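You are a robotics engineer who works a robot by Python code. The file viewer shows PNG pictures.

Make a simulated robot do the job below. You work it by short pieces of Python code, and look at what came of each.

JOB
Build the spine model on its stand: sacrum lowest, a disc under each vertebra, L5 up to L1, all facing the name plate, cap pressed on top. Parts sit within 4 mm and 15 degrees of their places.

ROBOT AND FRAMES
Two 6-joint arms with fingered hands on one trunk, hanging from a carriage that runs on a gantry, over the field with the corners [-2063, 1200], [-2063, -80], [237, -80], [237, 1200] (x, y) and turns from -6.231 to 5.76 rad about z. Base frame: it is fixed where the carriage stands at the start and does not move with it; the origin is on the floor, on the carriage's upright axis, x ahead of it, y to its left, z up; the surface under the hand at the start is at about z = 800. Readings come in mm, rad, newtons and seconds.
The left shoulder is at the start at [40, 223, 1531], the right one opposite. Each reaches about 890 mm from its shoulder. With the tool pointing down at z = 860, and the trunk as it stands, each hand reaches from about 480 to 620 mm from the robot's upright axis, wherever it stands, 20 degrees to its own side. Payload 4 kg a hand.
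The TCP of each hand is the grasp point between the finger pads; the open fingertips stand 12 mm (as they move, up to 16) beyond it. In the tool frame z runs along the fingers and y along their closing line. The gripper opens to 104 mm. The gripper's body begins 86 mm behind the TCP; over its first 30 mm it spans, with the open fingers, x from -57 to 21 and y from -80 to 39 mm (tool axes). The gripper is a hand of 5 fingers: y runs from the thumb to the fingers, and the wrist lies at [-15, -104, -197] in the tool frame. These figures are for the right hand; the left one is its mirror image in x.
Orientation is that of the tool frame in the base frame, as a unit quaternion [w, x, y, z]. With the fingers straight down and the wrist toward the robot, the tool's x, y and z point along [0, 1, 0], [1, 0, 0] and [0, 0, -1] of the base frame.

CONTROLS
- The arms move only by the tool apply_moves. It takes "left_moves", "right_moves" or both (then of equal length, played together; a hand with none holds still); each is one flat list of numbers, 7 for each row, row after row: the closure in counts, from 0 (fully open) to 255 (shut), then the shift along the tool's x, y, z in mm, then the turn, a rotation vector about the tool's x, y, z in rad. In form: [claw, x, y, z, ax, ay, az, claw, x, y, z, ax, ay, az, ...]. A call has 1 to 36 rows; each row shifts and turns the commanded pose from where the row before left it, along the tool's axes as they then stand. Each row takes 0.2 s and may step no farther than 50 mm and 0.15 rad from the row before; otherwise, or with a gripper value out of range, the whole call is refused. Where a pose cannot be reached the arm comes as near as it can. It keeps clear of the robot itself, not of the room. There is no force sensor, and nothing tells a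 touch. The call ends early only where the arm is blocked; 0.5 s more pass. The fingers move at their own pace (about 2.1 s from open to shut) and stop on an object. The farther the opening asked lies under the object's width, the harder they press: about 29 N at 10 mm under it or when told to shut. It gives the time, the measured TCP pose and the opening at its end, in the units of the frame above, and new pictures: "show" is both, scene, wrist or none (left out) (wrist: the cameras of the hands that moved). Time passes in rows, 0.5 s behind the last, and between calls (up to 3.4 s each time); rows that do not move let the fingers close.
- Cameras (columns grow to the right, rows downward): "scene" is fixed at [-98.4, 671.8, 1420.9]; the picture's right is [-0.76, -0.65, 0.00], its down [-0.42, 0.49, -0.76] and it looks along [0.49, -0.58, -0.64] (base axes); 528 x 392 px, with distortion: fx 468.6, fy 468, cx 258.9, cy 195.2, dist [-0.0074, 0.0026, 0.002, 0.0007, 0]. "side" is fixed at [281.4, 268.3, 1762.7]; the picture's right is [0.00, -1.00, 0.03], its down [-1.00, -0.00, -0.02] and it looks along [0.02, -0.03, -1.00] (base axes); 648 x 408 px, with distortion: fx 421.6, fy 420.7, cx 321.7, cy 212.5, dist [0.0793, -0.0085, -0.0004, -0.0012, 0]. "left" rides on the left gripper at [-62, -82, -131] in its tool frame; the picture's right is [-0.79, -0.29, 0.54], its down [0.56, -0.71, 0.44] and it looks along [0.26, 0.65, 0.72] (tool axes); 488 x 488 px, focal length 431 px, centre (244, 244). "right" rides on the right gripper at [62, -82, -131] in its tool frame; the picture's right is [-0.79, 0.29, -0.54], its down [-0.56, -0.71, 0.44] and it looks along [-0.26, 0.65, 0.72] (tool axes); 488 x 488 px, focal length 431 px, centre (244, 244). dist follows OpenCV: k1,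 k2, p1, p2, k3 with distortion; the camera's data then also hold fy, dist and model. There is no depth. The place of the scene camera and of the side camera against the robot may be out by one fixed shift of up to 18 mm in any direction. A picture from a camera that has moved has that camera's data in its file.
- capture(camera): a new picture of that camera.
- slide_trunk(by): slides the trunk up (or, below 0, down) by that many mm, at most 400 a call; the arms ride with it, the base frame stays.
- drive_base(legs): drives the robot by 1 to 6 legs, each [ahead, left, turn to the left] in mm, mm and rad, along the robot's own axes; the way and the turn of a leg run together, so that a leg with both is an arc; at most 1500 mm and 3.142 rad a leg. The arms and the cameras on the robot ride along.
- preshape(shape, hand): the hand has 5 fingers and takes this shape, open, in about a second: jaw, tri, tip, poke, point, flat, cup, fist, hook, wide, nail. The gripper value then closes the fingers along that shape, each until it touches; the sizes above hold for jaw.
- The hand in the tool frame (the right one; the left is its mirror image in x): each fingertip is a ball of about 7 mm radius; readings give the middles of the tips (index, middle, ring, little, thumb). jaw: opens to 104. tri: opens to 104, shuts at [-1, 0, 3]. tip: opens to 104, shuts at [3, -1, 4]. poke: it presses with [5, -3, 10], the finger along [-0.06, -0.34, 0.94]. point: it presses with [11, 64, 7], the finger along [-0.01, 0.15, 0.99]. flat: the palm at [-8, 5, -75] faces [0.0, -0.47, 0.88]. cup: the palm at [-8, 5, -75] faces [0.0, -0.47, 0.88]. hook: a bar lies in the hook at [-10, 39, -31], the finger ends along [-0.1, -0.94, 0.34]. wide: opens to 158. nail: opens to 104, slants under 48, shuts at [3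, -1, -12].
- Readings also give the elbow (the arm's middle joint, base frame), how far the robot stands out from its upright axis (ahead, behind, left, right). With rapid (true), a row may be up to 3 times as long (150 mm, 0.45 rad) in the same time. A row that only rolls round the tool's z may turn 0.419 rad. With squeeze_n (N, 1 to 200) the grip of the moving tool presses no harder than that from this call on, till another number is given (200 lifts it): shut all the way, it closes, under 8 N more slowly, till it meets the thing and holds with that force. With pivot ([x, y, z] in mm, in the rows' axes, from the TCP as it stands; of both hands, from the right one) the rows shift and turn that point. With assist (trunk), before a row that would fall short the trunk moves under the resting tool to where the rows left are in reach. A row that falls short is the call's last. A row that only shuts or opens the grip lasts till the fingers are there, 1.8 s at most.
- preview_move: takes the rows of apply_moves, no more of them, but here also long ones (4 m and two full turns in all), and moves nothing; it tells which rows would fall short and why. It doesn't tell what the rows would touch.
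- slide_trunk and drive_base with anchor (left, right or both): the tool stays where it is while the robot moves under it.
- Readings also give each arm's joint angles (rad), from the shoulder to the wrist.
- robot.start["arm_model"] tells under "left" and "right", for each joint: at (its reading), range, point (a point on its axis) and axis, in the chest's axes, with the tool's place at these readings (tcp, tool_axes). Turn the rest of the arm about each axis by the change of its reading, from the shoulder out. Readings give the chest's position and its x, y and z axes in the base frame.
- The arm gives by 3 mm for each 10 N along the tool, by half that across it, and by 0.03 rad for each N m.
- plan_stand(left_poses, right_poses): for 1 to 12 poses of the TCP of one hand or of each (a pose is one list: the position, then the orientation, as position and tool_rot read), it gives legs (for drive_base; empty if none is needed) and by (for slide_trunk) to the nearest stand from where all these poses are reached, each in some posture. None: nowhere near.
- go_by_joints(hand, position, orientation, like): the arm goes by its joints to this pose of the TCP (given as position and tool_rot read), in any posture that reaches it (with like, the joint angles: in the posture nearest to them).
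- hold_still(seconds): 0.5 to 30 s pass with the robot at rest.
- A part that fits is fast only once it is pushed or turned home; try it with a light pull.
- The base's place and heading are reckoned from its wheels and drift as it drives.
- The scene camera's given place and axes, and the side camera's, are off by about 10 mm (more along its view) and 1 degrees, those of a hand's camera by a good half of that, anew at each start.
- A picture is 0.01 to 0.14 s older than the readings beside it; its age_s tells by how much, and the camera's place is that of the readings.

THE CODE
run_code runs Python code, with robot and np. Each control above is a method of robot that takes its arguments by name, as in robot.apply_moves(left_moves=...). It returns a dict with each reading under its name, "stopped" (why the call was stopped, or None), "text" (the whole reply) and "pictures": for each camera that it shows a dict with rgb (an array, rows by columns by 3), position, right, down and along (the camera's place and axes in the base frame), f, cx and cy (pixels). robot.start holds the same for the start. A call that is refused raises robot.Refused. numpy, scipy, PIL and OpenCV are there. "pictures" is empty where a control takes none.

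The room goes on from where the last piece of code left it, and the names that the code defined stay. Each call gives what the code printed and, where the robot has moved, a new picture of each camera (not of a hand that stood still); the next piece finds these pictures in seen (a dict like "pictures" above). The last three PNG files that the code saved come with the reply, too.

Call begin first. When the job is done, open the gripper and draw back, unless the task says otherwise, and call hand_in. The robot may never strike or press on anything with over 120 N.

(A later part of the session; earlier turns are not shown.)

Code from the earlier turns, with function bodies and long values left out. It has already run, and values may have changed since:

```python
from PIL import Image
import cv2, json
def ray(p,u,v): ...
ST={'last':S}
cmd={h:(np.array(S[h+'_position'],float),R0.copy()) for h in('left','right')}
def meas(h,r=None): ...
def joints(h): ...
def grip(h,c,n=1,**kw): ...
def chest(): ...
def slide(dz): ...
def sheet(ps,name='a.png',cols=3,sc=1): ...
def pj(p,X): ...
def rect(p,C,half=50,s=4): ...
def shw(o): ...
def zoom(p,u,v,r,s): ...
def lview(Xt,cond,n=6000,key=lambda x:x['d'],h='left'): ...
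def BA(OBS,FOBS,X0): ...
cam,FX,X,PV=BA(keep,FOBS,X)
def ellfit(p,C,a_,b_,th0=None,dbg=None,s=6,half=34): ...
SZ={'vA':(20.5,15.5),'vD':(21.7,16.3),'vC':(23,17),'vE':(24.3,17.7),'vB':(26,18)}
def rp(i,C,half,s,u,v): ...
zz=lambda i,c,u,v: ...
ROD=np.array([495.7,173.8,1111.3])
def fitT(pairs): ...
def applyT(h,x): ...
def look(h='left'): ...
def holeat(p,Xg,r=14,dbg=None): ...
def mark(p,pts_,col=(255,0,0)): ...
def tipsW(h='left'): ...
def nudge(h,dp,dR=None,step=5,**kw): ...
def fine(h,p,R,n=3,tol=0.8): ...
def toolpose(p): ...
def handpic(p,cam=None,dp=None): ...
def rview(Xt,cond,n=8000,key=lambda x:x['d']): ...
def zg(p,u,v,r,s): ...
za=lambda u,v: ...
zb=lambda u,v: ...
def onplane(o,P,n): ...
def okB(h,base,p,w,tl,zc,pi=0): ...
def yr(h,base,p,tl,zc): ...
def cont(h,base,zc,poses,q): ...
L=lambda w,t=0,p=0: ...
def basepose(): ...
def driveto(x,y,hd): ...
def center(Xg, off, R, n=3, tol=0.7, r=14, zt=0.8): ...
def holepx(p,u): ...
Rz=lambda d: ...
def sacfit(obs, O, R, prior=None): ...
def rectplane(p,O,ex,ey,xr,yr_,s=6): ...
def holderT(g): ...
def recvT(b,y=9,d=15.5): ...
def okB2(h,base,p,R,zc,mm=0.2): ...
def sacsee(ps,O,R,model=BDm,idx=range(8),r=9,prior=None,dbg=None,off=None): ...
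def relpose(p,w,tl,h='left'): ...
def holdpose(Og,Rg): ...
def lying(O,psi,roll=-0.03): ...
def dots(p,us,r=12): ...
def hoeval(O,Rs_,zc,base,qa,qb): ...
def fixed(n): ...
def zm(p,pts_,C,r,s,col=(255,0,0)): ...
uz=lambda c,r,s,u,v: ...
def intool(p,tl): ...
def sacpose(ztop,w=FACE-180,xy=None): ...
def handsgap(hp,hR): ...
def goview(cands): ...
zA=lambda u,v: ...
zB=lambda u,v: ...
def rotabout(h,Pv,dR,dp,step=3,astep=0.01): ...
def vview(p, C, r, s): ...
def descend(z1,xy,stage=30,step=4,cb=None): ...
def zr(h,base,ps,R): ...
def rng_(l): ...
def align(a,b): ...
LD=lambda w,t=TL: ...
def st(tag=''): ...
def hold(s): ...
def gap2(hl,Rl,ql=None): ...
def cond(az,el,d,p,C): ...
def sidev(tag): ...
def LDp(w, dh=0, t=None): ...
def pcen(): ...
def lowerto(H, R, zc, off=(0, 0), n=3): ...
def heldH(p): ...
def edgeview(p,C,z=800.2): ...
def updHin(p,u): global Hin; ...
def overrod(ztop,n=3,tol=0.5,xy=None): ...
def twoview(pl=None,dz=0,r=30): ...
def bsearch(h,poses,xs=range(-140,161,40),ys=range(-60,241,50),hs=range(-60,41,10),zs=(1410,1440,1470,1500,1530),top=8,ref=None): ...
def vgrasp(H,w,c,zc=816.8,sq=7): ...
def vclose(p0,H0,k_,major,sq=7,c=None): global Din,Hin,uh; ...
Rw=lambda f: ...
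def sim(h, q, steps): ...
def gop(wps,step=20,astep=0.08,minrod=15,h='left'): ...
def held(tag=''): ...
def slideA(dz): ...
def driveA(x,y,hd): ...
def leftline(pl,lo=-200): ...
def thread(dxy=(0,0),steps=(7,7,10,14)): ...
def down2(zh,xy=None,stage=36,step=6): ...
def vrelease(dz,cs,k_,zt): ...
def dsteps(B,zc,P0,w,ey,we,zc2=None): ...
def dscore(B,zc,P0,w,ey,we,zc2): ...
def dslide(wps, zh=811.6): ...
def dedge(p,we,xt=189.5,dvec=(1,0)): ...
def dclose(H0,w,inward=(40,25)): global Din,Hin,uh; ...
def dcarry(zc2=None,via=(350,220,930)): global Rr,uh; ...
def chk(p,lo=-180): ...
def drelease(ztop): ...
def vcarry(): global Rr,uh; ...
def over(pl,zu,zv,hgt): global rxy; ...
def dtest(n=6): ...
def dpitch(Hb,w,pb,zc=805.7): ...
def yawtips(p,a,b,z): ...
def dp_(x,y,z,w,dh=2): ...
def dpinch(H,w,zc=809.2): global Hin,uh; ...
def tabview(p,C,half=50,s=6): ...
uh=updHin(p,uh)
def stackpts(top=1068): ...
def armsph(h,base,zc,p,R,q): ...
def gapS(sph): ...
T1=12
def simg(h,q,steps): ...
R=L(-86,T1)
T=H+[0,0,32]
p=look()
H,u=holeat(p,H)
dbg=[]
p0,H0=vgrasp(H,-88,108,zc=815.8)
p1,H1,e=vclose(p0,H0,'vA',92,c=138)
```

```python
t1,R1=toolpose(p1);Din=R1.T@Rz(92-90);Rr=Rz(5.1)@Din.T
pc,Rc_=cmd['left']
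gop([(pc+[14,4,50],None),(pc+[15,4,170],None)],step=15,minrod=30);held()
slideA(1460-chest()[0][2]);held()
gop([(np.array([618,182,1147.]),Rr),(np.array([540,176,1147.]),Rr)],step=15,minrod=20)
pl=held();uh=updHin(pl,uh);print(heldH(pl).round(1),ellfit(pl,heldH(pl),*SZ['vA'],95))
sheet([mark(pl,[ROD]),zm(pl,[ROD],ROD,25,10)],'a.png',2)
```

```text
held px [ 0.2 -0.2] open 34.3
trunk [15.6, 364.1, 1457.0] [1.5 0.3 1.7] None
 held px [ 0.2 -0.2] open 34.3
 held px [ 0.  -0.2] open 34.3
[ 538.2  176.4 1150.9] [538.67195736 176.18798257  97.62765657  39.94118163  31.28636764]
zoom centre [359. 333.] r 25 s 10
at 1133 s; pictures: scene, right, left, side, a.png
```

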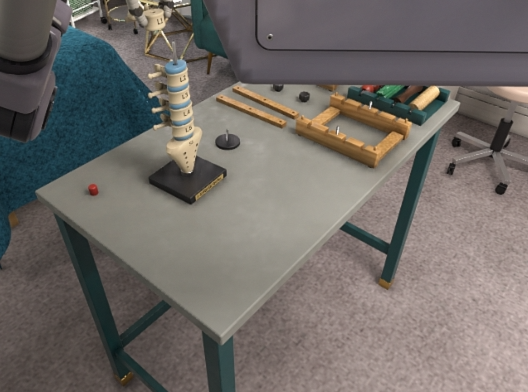

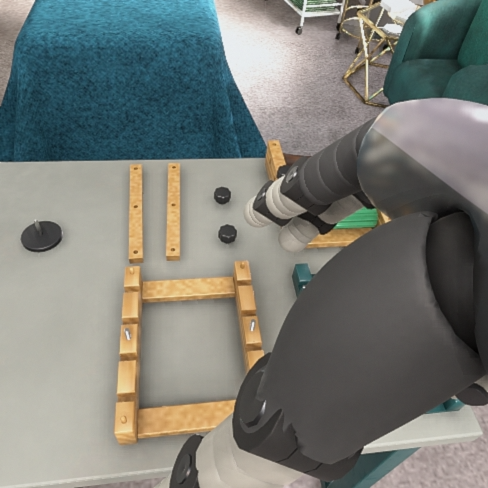

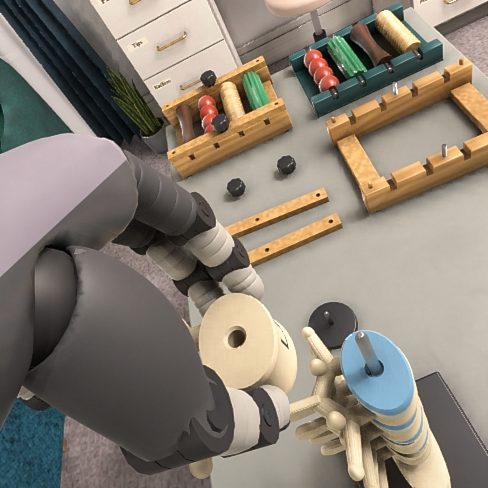

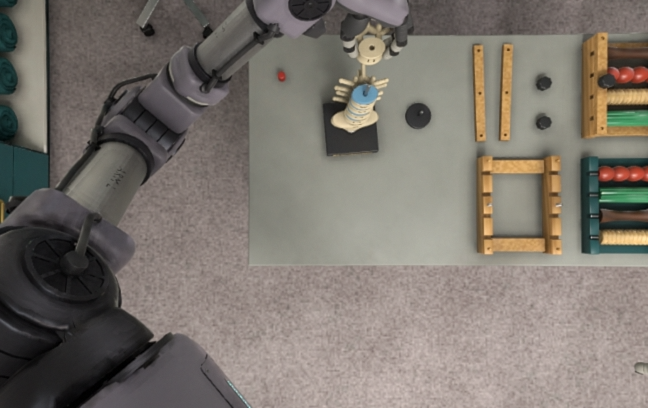

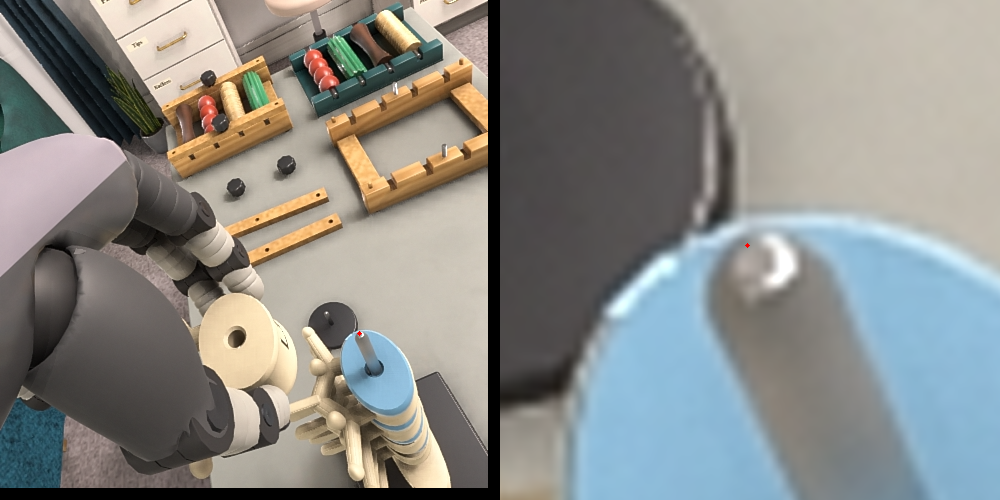

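```python
Rr=Rz(4)@Din.T
p=over(pl,263,262,25.8)
sd=fixed('side');Hh=heldH(p);Image.fromarray(zm(sd,[Hh],Hh,35,8)).save('b.png')
```

```text
rod [ 495.3  174.8 1111.3]
  e [-1.3  0.1 -4.8]
  e [1.  0.5 0.6]
  e [ 0.3 -0.5 -0.6]
left ex [-0.88 -0.48  0.  ]
zoom centre [371.  79.] r 35 s 8
at 1135 s; pictures: scene, left, side, a.png, b.png
```

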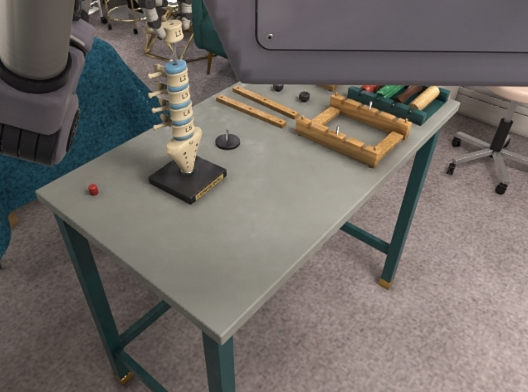

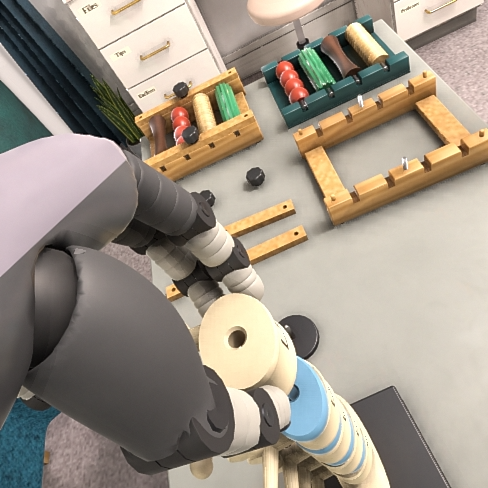

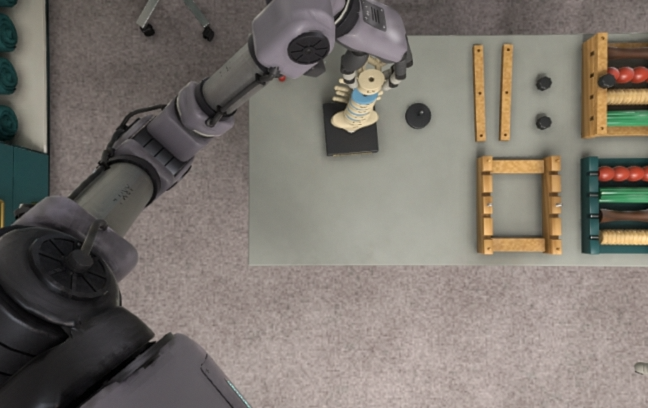

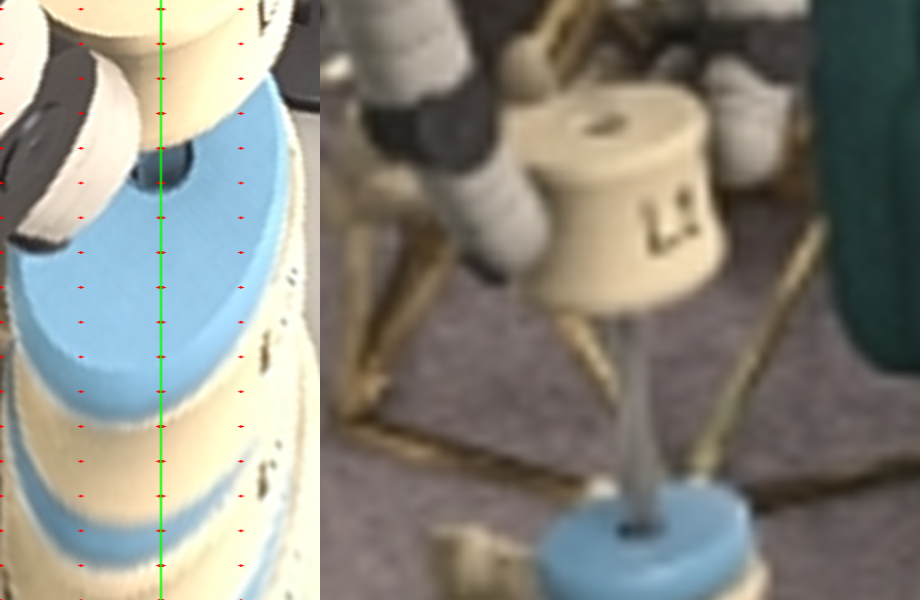

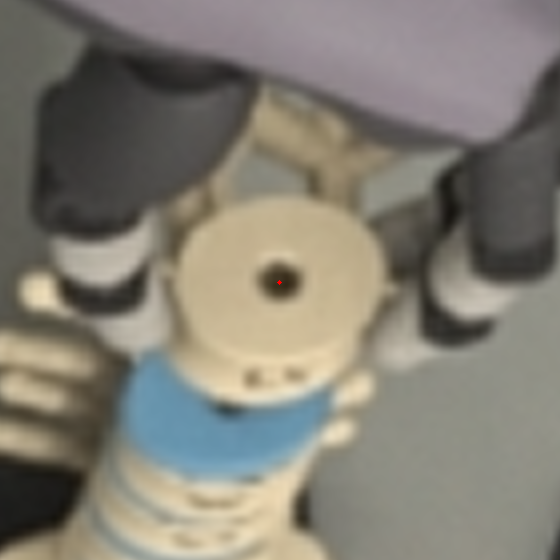

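```python
import inspect
p=thread((0.2,-0.3),steps=(6,7,10,12))
```

```text
z [ 496.   174.8 1134.7] lag -0.9 px [0.5 0.4] open 34.5
z [ 495.7  174.4 1127.5] lag -0.9 px [0.5 0.4] open 34.5
z [ 496.8  173.4 1118.6] lag 0.1 px [0.5 0.4] open 34.8
z [ 496.6  172.4 1105.5] lag -0.7 px [-2.   1.3] open 34.9
at 1141 s; pictures: scene, left, side, a.png
```

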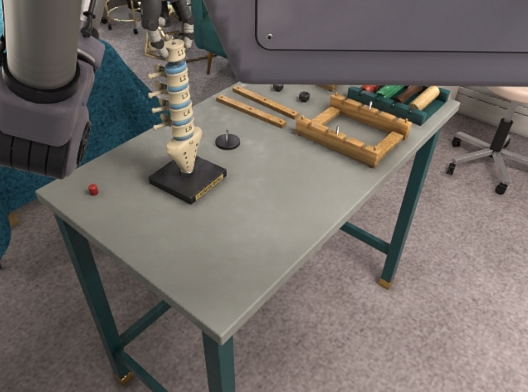

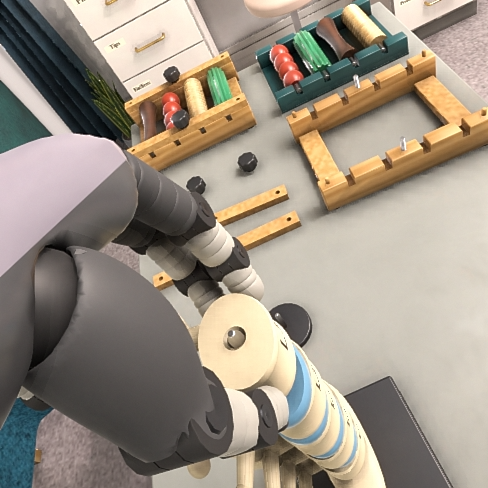

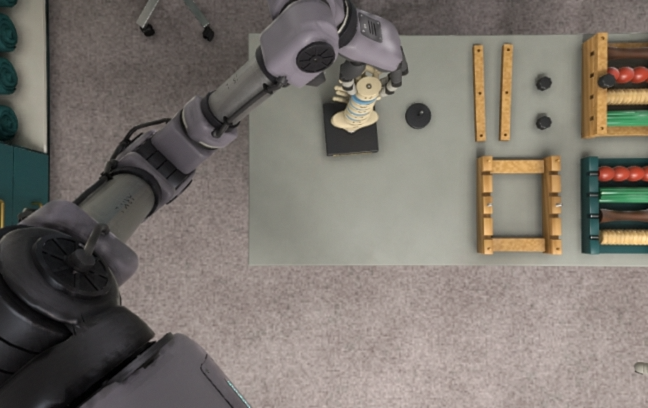

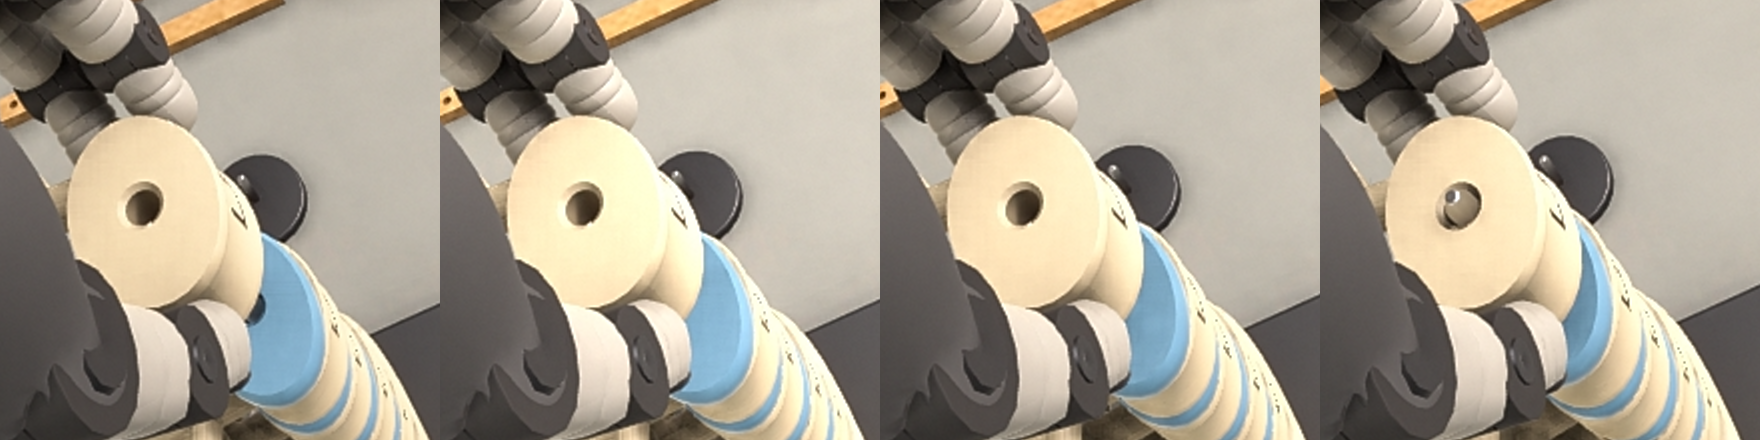

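```python
p=down2(1093.5+4)
dbg=[];H=heldH(p);e=ellfit(p,H,*SZ['vA'],95,dbg=dbg);print(e.round(1))
sc=fixed('scene');c=pj(sc,ROD-[0,0,50])
sheet([zoom(p,275,345,120,2),dbg[0],zoom(sc,c[0],c[1],50,5)],'a.png',3)
```

```text
{'err': 0.0, 'margin': 0.37, 'rod': 48, 'fing': 1, 'tab': 288, 'dq': 0.02, 'sv': 0.307, 'q': array([ 0.14,  0.36,  2.1 ,  0.85, -1.63, -0.19])} every row is in reach
[[495.6, 174.5, 1093.4]]
[ 496.   174.9 1098.9] 34.9
[496.1 174.9  99.2  41.5  31.5]
at 1142 s; pictures: scene, left, side, a.png
```

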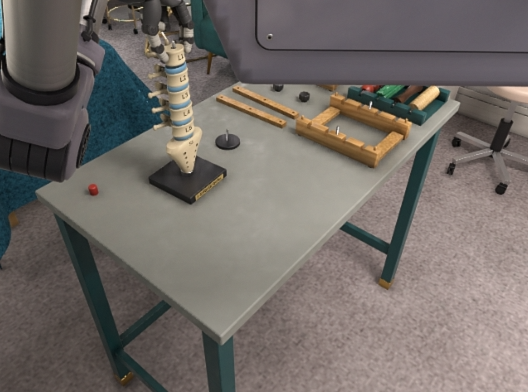

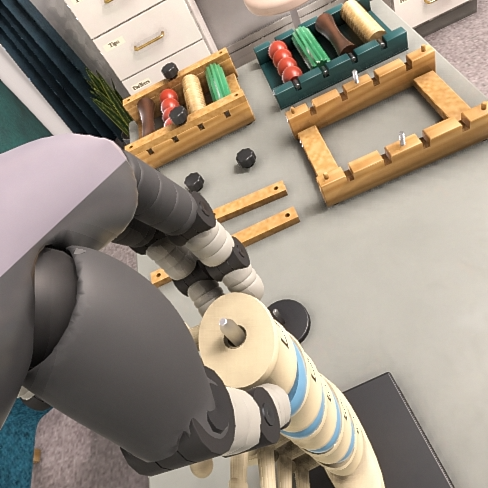

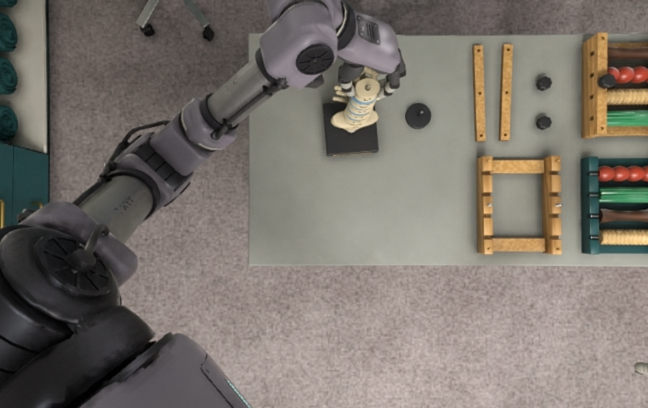

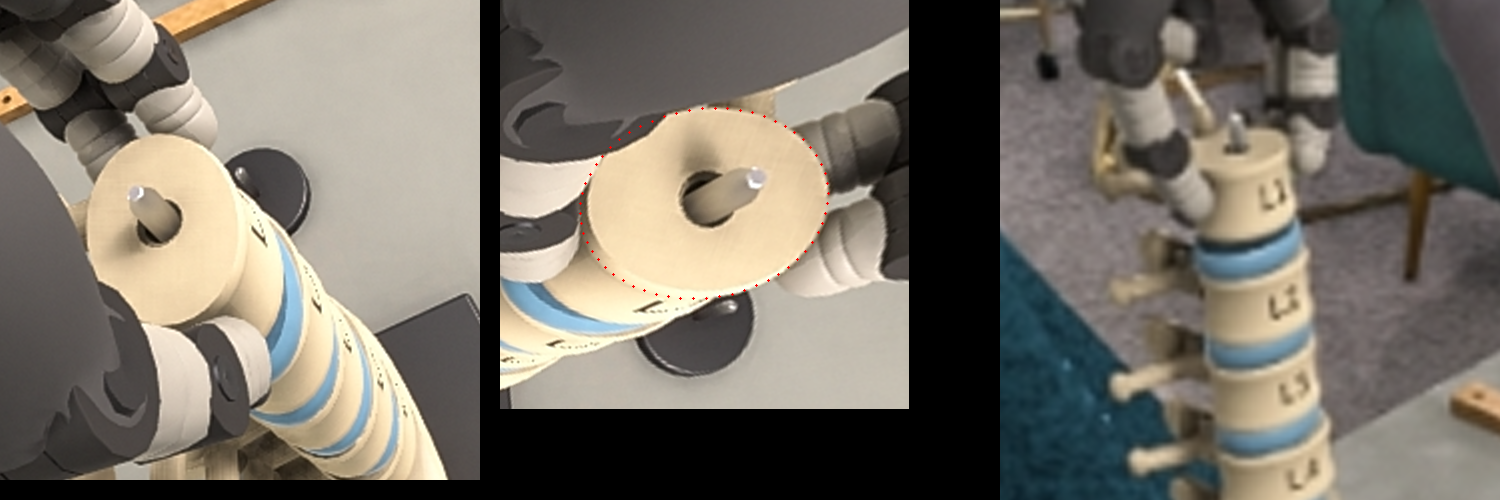

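```python
ST['verb']=False
o=heldH(p);nudge('left',(0,0,1093.7-o[2]),dR=Rz(-1.5) if False else None,step=2);pa=look();print('seat',heldH(pa).round(1),'lag',(meas('left')[0]-cmd['left'][0]).round(1))
sc1=fixed('scene')
for c_ in (165,145,125,108): grip('left',c_,2)
pb=look();print('open',ST['last']['left_opening'],tipsW().round(1))
sc=fixed('scene');c=pj(sc,ROD-[0,0,40])
sheet([zoom(pa,275,345,120,2),zoom(pb,275,345,120,2),zoom(sc1,c[0],c[1],40,6),zoom(sc,c[0],c[1],40,6)],'a.png',4)
```

```text
seat [ 495.7  175.8 1092.8] lag [-1.8  1.3 -2.2]
open 59.2 [[ 488.   138.2 1086. ]
 [ 507.   140.2 1082. ]
 [ 530.7  186.3 1135.5]
 [ 548.5  190.3 1139.8]
 [ 490.9  213.3 1084.3]]
at 1147 s; pictures: scene, left, side, a.png
```

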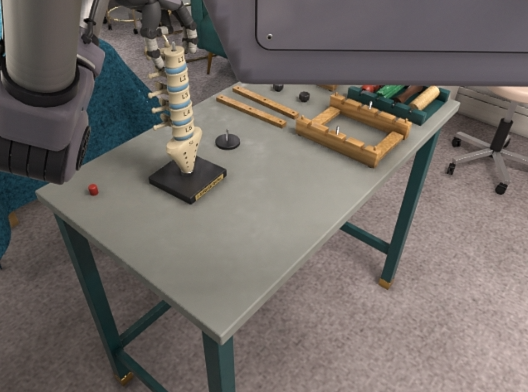

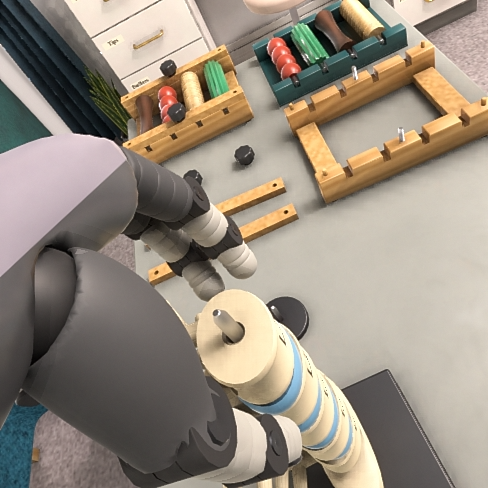

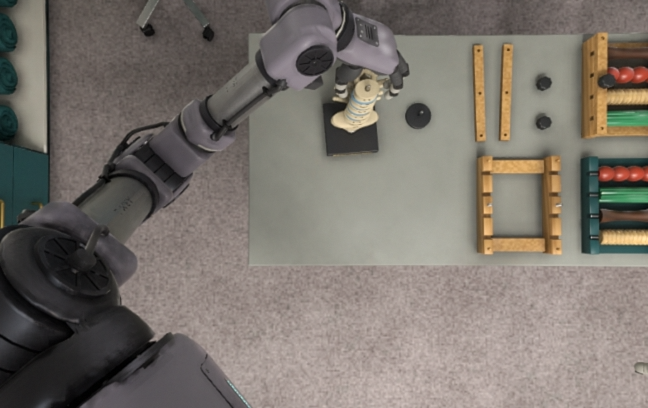

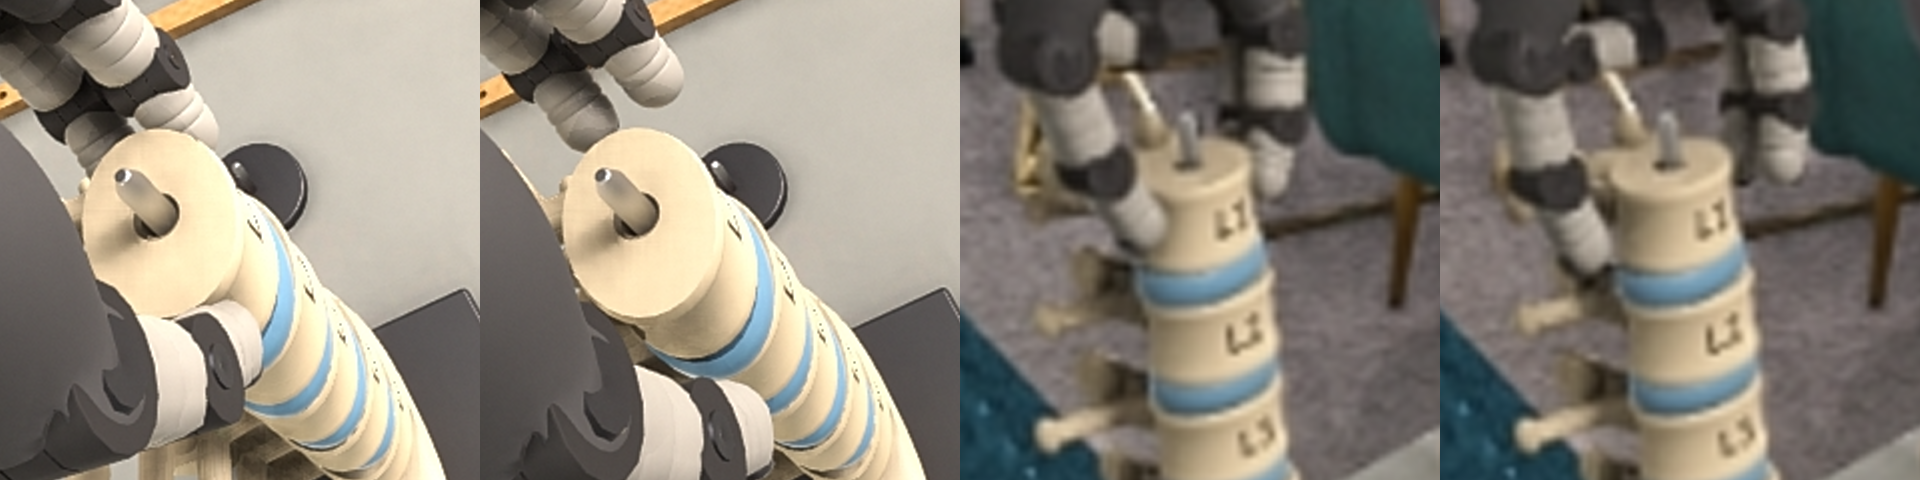

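```python
nudge('left',(-2,0,10),step=3);nudge('left',(0,0,14),step=5)
pc=look();dbg=[];e=ellfit(pc,np.r_[ROD[:2],1093.7],*SZ['vA'],95,dbg=dbg);print(e.round(1))
sc=fixed('scene');c=pj(sc,ROD-[0,0,40]);c2=pj(pc,ROD-[0,0,30])
sheet([zoom(pc,c2[0],c2[1],90,3),dbg[0],zoom(sc,c[0],c[1],40,7)],'a.png',3);print(tipsW().round(1))
```

```text
[496.6 174.8  98.   40.2  31.8]
[[ 486.3  137.5 1108.2]
 [ 505.3  139.5 1104.2]
 [ 529.   185.6 1157.7]
 [ 546.8  189.6 1162. ]
 [ 489.2  212.6 1106.5]]
at 1149 s; pictures: scene, left, side, a.png
```

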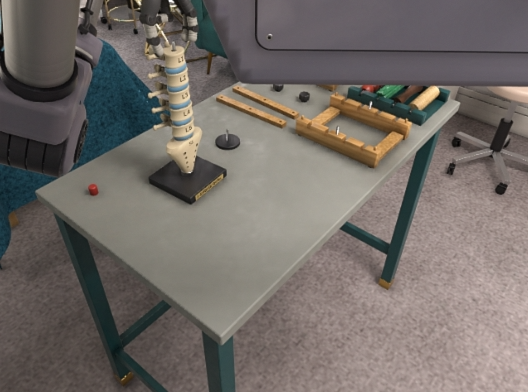

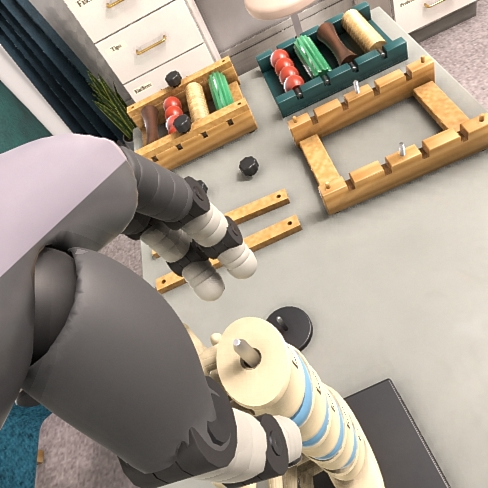

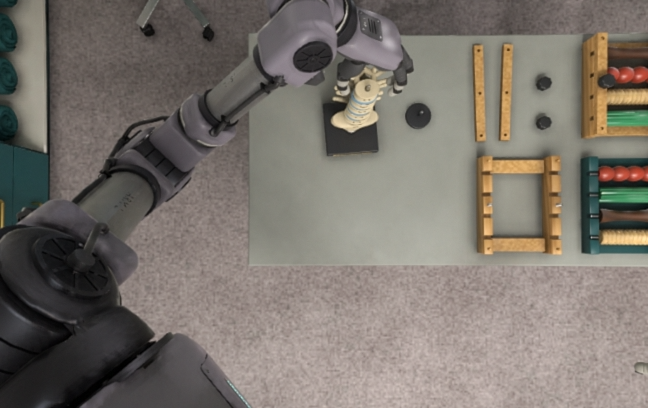

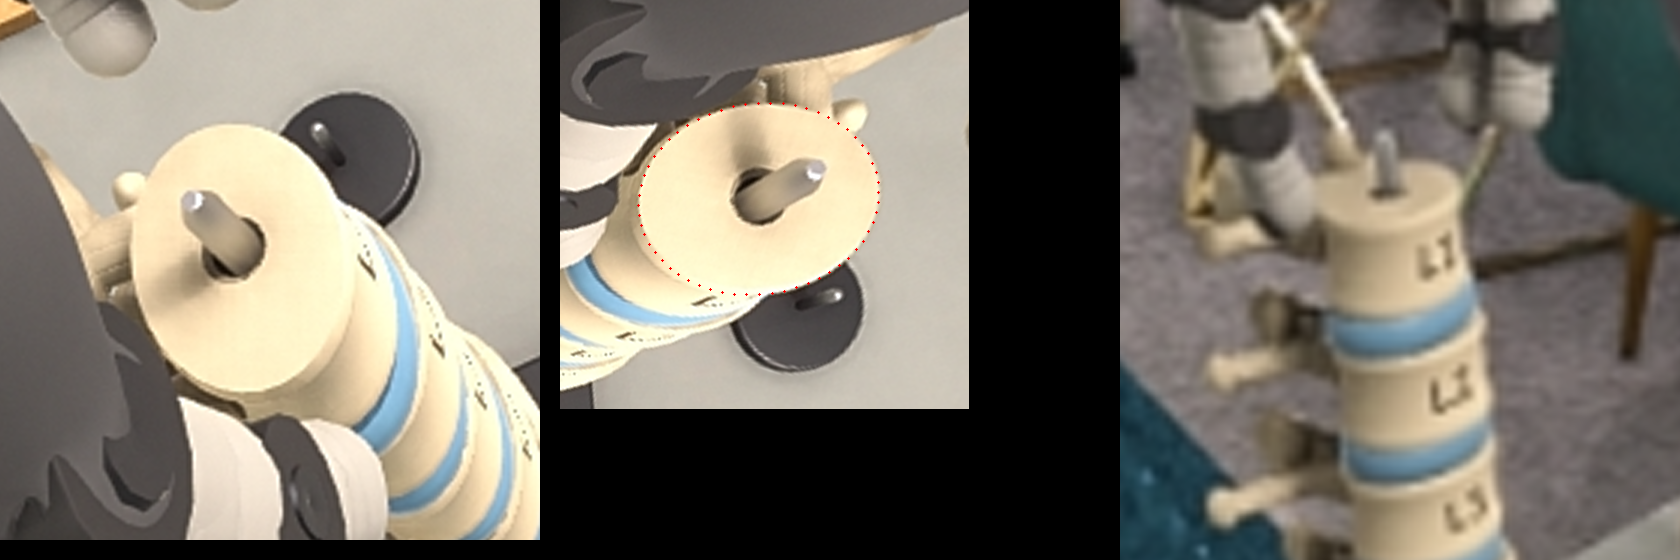

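```python
gop([(np.array([496,174,1146.]),None)],step=8,minrod=-5)
print(chest(),basepose() if callable(basepose) else basepose, joints('left') if callable(joints) else joints)
```

```text
(array([  15.7,  364. , 1457. ]), array([[ 0.64558804,  0.76368585,  0.        ],
       [-0.76368585,  0.64558804, -0.        ],
       [-0.        ,  0.        ,  1.        ]])) (np.float64(15.7), np.float64(364.0), np.float64(-49.790220939079624)) [ 0.202  0.421  2.189  0.929 -1.717 -0.065]
at 1150 s; pictures: scene, left, side
```

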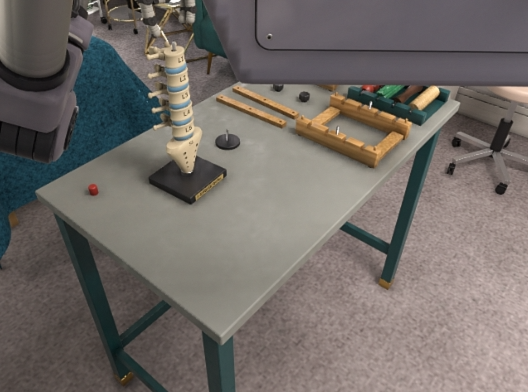

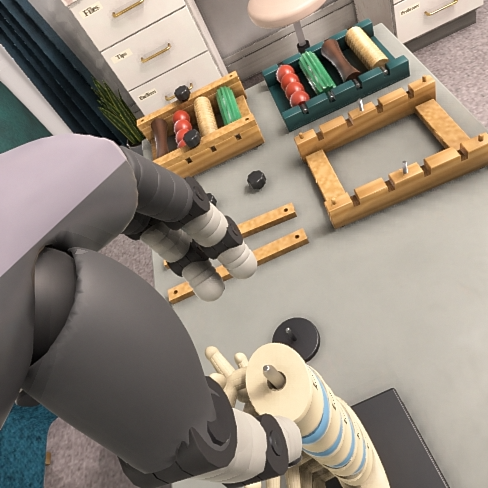

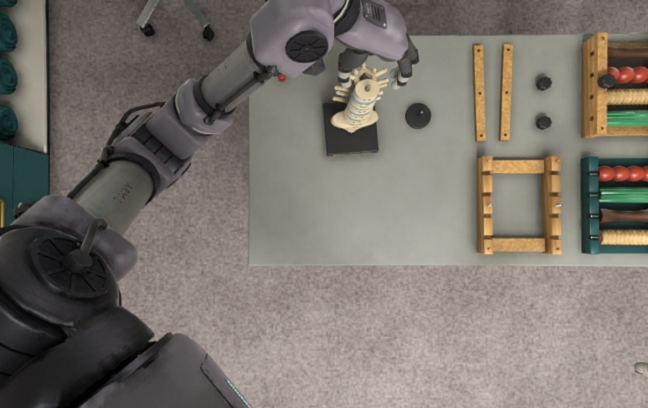

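```python
SP,SR=stackpts(1094)
B=np.array(basepose());q0=joints('left');zc=chest()[0][2]
CAP=np.array([613.8,332.4,820.])
for w in (-86,-70,-100):
  for t in (0,4,8):
    for z2 in (1457,1430,1400):
        R=L(w,t)
        steps=[(B,zc,cmd['left'][0],cmd['left'][1]),(B,zc,np.array([540,170,1147.]),cmd['left'][1]),(B,zc,np.array([625,185,1147.]),cmd['left'][1]),(B,zc,np.array([630,290,1050.]),R),(B,zc,np.array([614,333,940.]),R),(B,z2,np.array([614,333,900.]),R),(B,z2,np.array([614,333,815.]),R)]
        o,q=simg('left',q0,steps)
        o2,q2=simg('left',q0,[(B,zc,cmd['left'][0],cmd['left'][1]),(B,zc,np.array([496,174,1132.]),R),(B,zc,np.array([496,174,1108.]),R)])
        print(w,t,z2,'cap',o[:4].min(1),o[:4,-1],'rod',o2[:4].min(1))
```

```text
-86 0 1457 cap [-0.    0.29  0.26  0.44] [-0.    0.92  0.27  0.52] rod [-0.    0.22  0.24  0.2 ]
-86 0 1430 cap [-0.    0.29  0.26  0.44] [-0.    0.91  0.29  0.56] rod [-0.    0.22  0.24  0.2 ]
-86 0 1400 cap [-0.    0.29  0.26  0.44] [-0.    0.81  0.31  0.62] rod [-0.    0.22  0.24  0.2 ]
-86 4 1457 cap [-0.    0.29  0.26  0.44] [-0.    0.93  0.26  0.53] rod [-0.    0.24  0.25  0.27]
-86 4 1430 cap [-0.    0.29  0.27  0.44] [-0.    0.96  0.29  0.57] rod [-0.    0.24  0.25  0.27]
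-86 4 1400 cap [-0.    0.29  0.27  0.44] [-0.    0.87  0.31  0.63] rod [-0.    0.24  0.25  0.27]
-86 8 1457 cap [-0.    0.29  0.23  0.44] [-0.    0.94  0.23  0.54] rod [-0.    0.27  0.26  0.32]
-86 8 1430 cap [-0.    0.29  0.27  0.44] [-0.    0.95  0.27  0.58] rod [-0.    0.27  0.26  0.32]
-86 8 1400 cap [-0.    0.29  0.27  0.44] [-0.    0.92  0.3   0.63] rod [-0.    0.27  0.26  0.32]
-70 0 1457 cap [-0.    0.29  0.26  0.44] [-0.    0.88  0.27  0.48] rod [-0.    0.21  0.24  0.06]
-70 0 1430 cap [-0.    0.29  0.26  0.44] [-0.    0.83  0.29  0.52] rod [-0.    0.21  0.24  0.06]
-70 0 1400 cap [-0.    0.29  0.26  0.44] [-0.    0.74  0.31  0.57] rod [-0.    0.21  0.24  0.06]
-70 4 1457 cap [-0.    0.29  0.26  0.44] [-0.    0.91  0.26  0.51] rod [-0.    0.23  0.24  0.14]
-70 4 1430 cap [-0.    0.29  0.26  0.44] [-0.    0.87  0.28  0.55] rod [-0.    0.23  0.24  0.14]
-70 4 1400 cap [-0.    0.29  0.26  0.44] [-0.    0.77  0.3   0.6 ] rod [-0.    0.23  0.24  0.14]
-70 8 1457 cap [-0.    0.29  0.25  0.44] [-0.    0.93  0.25  0.53] rod [-0.    0.26  0.24  0.21]
-70 8 1430 cap [-0.    0.29  0.26  0.44] [-0.    0.91  0.28  0.57] rod [-0.    0.26  0.24  0.21]
-70 8 1400 cap [-0.    0.29  0.26  0.44] [-0.    0.81  0.3   0.62] rod [-0.    0.26  0.24  0.21]
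-100 0 1457 cap [-0.    0.29  0.25  0.44] [-0.    0.9   0.25  0.53] rod [-0.    0.21  0.26  0.3 ]
-100 0 1430 cap [-0.    0.29  0.27  0.44] [-0.    0.9   0.29  0.57] rod [-0.    0.21  0.26  0.3 ]
-100 0 1400 cap [-0.    0.29  0.27  0.44] [-0.    0.9   0.31  0.62] rod [-0.    0.21  0.26  0.3 ]
-100 4 1457 cap [-0.    0.29  0.22  0.44] [-0.    0.83  0.22  0.53] rod [-0.    0.21  0.27  0.33]
-100 4 1430 cap [-0.    0.29  0.26  0.44] [-0.    0.82  0.26  0.57] rod [-0.    0.21  0.27  0.33]
-100 4 1400 cap [-0.    0.29  0.28  0.44] [-0.    0.82  0.3   0.62] rod [-0.    0.21  0.27  0.33]
-100 8 1457 cap [-0.    0.29  0.18  0.44] [-0.    0.76  0.18  0.52] rod [-0.    0.22  0.27  0.37]
-100 8 1430 cap [-0.    0.29  0.24  0.44] [-0.    0.75  0.24  0.56] rod [-0.    0.22  0.27  0.37]
-100 8 1400 cap [-0.    0.29  0.28  0.44] [-0.    0.75  0.28  0.61] rod [-0.    0.22  0.27  0.37]
at 1150 s; pictures: none, as the robot has not moved
```

```python
Rc=L(-88,3);Rn=cmd['left'][1]
steps=[(B,zc,cmd['left'][0],Rn),(B,zc,np.array([540,170,1147.]),Rn),(B,zc,np.array([625,185,1147.]),Rn),(B,zc,np.array([630,290,1050.]),Rc),(B,zc,np.array([614,333,940.]),Rc),(B,1430,np.array([614,333,900.]),Rc),(B,1430,np.array([614,333,815.]),Rc)]
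o,q=simg('left',q0,steps);print(o)
gop([(s[2],s[3]) for s in steps[1:5]],step=15,minrod=10)
slide(-27)
p=look();u=pj(p,CAP);print(u,meas('left')[0].round(1))
sheet([zoom(p,u[0],u[1],40,8)],'a.png',1)
```

```text
[[  -0.     -0.     -0.     -0.     -0.     -0.  ]
 [   0.29    0.35    0.44    0.7     0.86    0.96]
 [   0.28    0.32    0.27    0.28    0.33    0.29]
 [   0.44    0.53    0.65    0.77    0.74    0.57]
 [  94.15  118.06  104.57  100.16  108.52  108.52]
 [ 285.98  309.32  312.04  202.04  162.04   77.04]
 [-569.   -572.48 -706.17 -713.37 -709.67 -691.4 ]]
trunk [13.7, 363.3, 1434.0] [-1.5  0.4  0.4] None
Traceback (most recent call last):
  File "code231", line 6, in <module>
    p=look();u=pj(p,CAP);print(u,meas('left')[0].round(1))
  File "code35", line 3, in look
    return handpic(snap(h))
  File "code37", line 7, in handpic
    t,R=toolpose(p);ct,cR=cam or CAM[p['hand']]
        ~~~~~~~~^^^
  File "code37", line 4, in toolpose
    h=p['hand'];Rt=orth(Rc(p))@CAMN[h][1].T;tt=p['position']-Rt@CAMN[h][0]
                        ~~^^^
TypeError: 'numpy.ndarray' object is not callable
at 1157 s; pictures: scene, right, left, side
```

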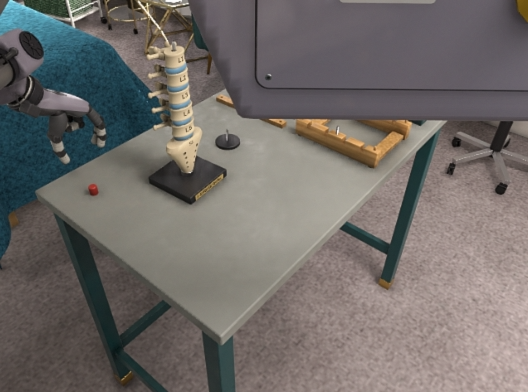

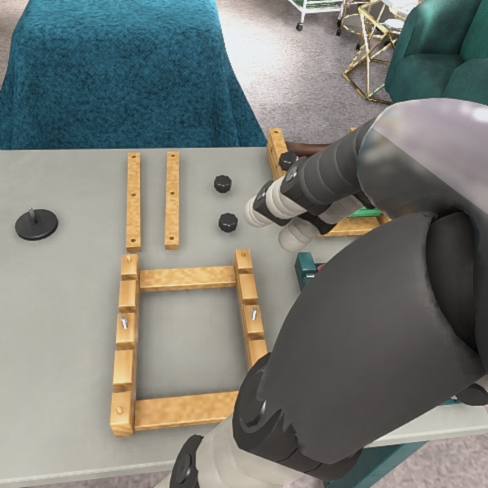

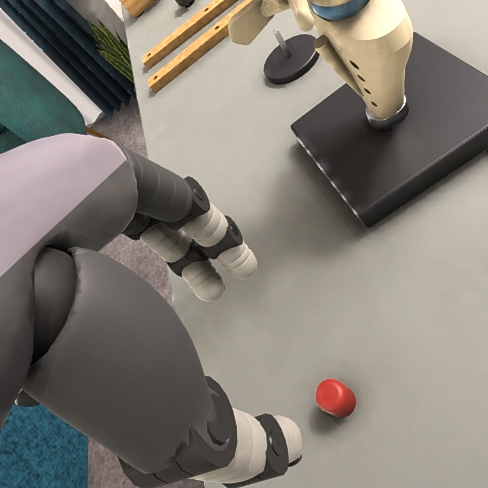

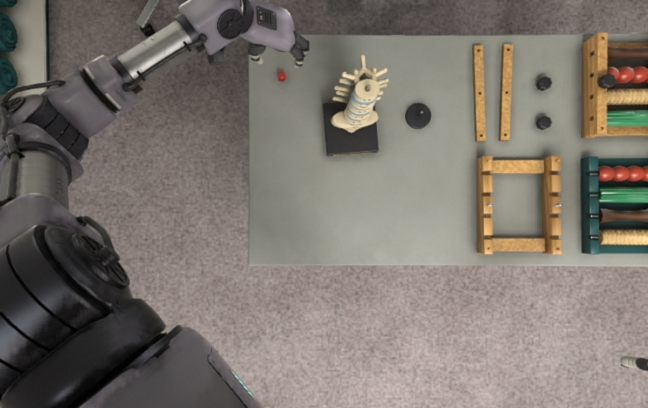

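```python
Rcap=Rc.copy()
import linecache,re
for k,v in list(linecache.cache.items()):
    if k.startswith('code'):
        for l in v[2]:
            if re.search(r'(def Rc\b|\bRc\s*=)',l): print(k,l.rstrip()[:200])
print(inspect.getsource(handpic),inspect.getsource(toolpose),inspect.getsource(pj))
print(B,zc,q0)
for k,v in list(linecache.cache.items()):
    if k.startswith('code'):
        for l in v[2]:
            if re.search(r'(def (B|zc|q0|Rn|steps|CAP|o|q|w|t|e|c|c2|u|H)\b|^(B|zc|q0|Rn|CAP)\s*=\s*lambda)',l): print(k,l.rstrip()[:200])
```

```text
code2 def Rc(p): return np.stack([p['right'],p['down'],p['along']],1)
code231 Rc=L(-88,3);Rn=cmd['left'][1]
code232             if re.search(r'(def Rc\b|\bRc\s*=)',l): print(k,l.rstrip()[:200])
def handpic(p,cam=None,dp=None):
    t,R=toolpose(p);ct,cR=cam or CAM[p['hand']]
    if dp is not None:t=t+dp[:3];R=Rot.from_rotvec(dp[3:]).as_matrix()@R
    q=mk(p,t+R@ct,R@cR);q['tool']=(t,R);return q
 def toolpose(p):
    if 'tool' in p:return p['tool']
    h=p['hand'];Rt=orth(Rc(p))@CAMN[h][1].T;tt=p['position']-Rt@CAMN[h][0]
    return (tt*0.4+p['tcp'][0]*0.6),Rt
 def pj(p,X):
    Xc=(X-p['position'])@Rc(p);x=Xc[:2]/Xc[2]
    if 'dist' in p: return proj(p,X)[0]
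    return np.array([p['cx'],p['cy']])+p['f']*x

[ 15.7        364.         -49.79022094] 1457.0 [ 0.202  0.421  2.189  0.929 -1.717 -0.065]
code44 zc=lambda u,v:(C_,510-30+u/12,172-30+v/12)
at 1157 s; pictures: none, as the robot has not moved
```

```python
def Rc(p): return np.stack([p['right'],p['down'],p['along']],1)
from scipy.optimize import least_squares
from scipy.spatial import ConvexHull
def redcont(p,u,half=45,s=4):
    im=p['rgb'].astype(np.float32);x0,y0=int(u[0])-half,int(u[1])-half
    M=np.float32([[1/s,0,x0],[0,1/s,y0]])
    z=cv2.warpAffine(im,M,(2*half*s,2*half*s),flags=cv2.INTER_LINEAR|cv2.WARP_INVERSE_MAP)
    r=(z[...,0]-0.5*(z[...,1]+z[...,2]))/(z[...,0]+25)
    m=(r>0.33).astype(np.uint8);n,lab,stt,ce=cv2.connectedComponentsWithStats(m)
    k=1+np.argmax(stt[1:,4]);m=(lab==k).astype(np.uint8)
    c=max(cv2.findContours(m,cv2.RETR_EXTERNAL,cv2.CHAIN_APPROX_NONE)[0],key=len)[:,0].astype(float)
    return c/s+[x0,y0],z,(x0,y0,s)
def caphull(p,T,r,h,ax=(0,0,1),ch=1.0):
    ax=np.array(ax,float);ax/=np.linalg.norm(ax);a=np.cross(ax,[0,1,0]);a/=np.linalg.norm(a);b=np.cross(ax,a)
    t=np.linspace(0,2*np.pi,48,endpoint=False);ring=np.cos(t)[:,None]*a+np.sin(t)[:,None]*b
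    X=np.vstack([T+(r-ch)*ring,T-ch*ax+r*ring,T-h*ax+r*ring]);Xc=(X-p['position'])@Rc(p)
    U=np.array([p['cx'],p['cy']])+p['f']*Xc[:,:2]/Xc[:,2:]
    return ConvexHull(U),U
def sdist(hl,c): return (c@hl.equations[:,:2].T+hl.equations[:,2]).max(1)
def capdraw(p,T,r,h,ax=(0,0,1),half=45):
    u=pj(p,T-np.array(ax)*h/2);c,z,(x0,y0,s)=redcont(p,u,half);o=np.clip(z,0,255).astype(np.uint8).copy();hl,U=caphull(p,T,r,h,ax)
    for a in np.vstack([U[hl.vertices],U[:48:2]]): cv2.circle(o,tuple(np.round((a-[x0,y0])*s).astype(int).tolist()),1,(0,255,0),-1)
    return o
pA=look();nudge('left',(0,0,-50),step=10);pB=look();nudge('left',(0,0,-22),step=6);pC=look()
V=[pA,pB,pC];Cs=[redcont(p,pj(p,CAP-[0,0,10]))[0][::4] for p in V]
f_=lambda x:np.concatenate([sdist(caphull(p,np.array([x[0],x[1],800.2+x[3]]),x[2],x[3])[0],c) for p,c in zip(V,Cs)])
r_=least_squares(f_,[613.8,332.4,8.7,20],loss='soft_l1',f_scale=0.5);print(r_.x.round(2),np.abs(r_.fun).mean())
for p,c in zip(V,Cs):
    g=least_squares(lambda x:sdist(caphull(p,np.array([x[0],x[1],800.2+x[3]]),x[2],x[3])[0],c),r_.x,loss='soft_l1',f_scale=0.5);print(g.x.round(2),np.abs(g.fun).mean().round(2))
x=r_.x;sheet([capdraw(p,np.array([x[0],x[1],800.2+x[3]]),x[2],x[3]) for p in V],'a.png',3);print(meas('left')[0].round(1),tipsW().round(1))
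```

```text
[613.68 332.73   8.72  17.75] 0.5257306094752102
[613.87 332.55   8.74  17.21] 0.14
[613.15 332.54   8.71  17.71] 0.16
[613.89 332.91   8.76  17.87] 0.16
[613.5 332.9 840.4] [[605.4 295.4 837.5]
 [624.8 296.5 836.7]
 [641.8 341.2 893.8]
 [658.8 344.4 901. ]
 [612.1 370.3 837.2]]
at 1160 s; pictures: scene, left, side, a.png
```

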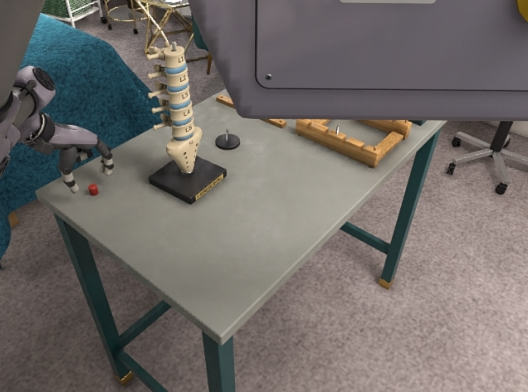

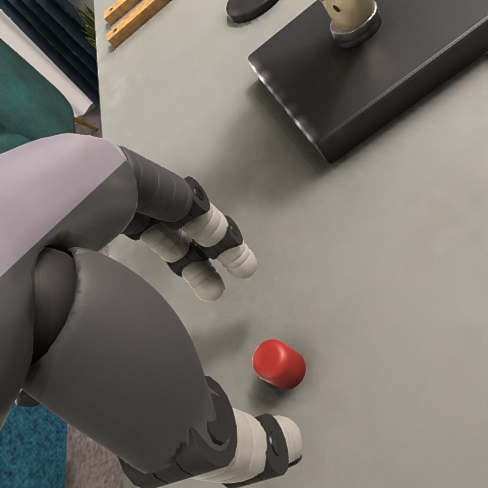

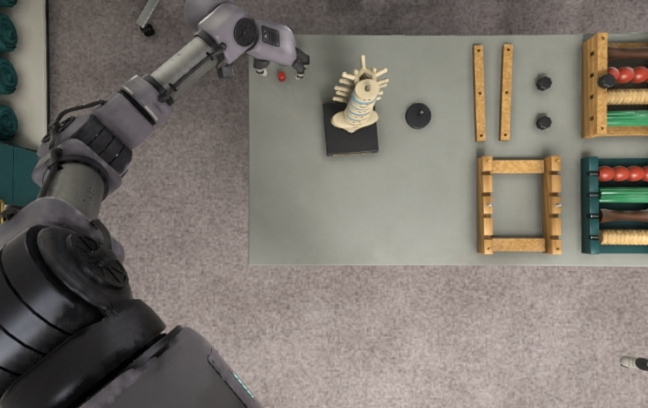

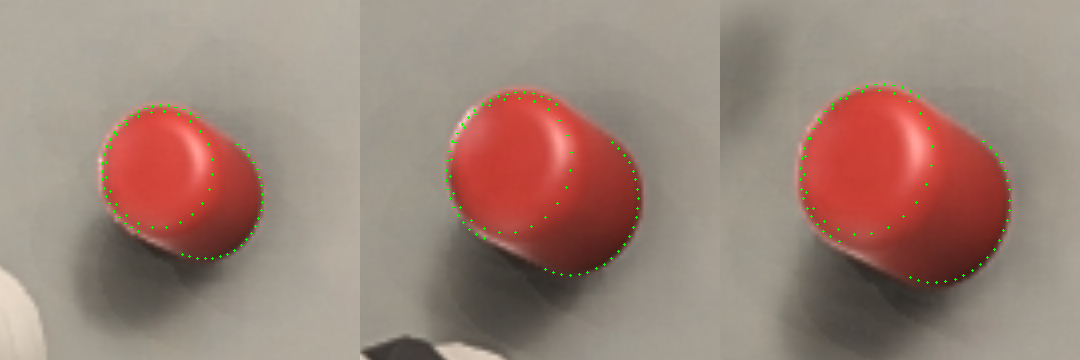

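```python
CR,CH=8.75,18.0
def capfit(p,Tg,fixz=True,r=CR,h=CH):
    c=redcont(p,pj(p,Tg-[0,0,h/2]))[0][::3]
    if fixz: g=least_squares(lambda x:sdist(caphull(p,np.r_[x,Tg[2]],r,h)[0],c),Tg[:2],loss='cauchy',f_scale=0.4);return np.r_[g.x,Tg[2]],np.median(np.abs(g.fun))
    g=least_squares(lambda x:sdist(caphull(p,x,r,h)[0],c),Tg,loss='cauchy',f_scale=0.4);return g.x,np.median(np.abs(g.fun))
T=np.array([613.7,332.7,818.2])
grip('left',165,2,squeeze_n=6);print(ST['last']['left_opening'],ST['last']['left_fingertips'])
def capcenter(zt,n=2,tol=0.7):
    global T
    for i in range(n+1):
        p=look();T,res=capfit(p,T);t,Rt=toolpose(p);e=np.r_[T[:2],zt]-(t+Rt@np.array([1.3,-0.5,3.5]));print(T.round(1),res.round(2),'e',e.round(1))
        if i==n or (np.hypot(*e[:2])<tol and abs(e[2])<1.2):break
        nudge('left',e*(1 if np.linalg.norm(e)>4 else .7),step=3)
    return p
p=capcenter(828);p=capcenter(815);print(tipsW().round(1))
sheet([zoom(p,260,345,120,3),capdraw(p,T,CR,CH)],'a.png',2)
```

```text
37.4 [[-7.8, 25.1, 3.7], [10.1, 25.4, 4.0], [26.5, -6.7, -55.6], [42.4, -10.1, -62.9], [0.2, -26.1, 3.7]]
[613.8 332.8 818.2] 0.16 e [-0.9 -0.5 -8.5]
[613.7 332.3 818.2] 0.25 e [0.6 1.3 0.4]
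[613.  332.8 818.2] 0.19 e [-0.5 -1.2  0.5]
[613.  332.8 818.2] 0.2 e [ -0.5  -1.2 -12.5]
[613.4 334.2 818.2] 0.26 e [ 0.   1.7 -1.5]
[614.2 332.3 818.2] 0.22 e [ 0.6 -0.5 -0.1]
[[604.3 307.4 816.1]
 [622.1 307.6 814.9]
 [640.5 340.3 873.6]
 [656.7 344.2 880.1]
 [610.7 358.8 815.7]]
at 1164 s; pictures: scene, left, side, a.png
```

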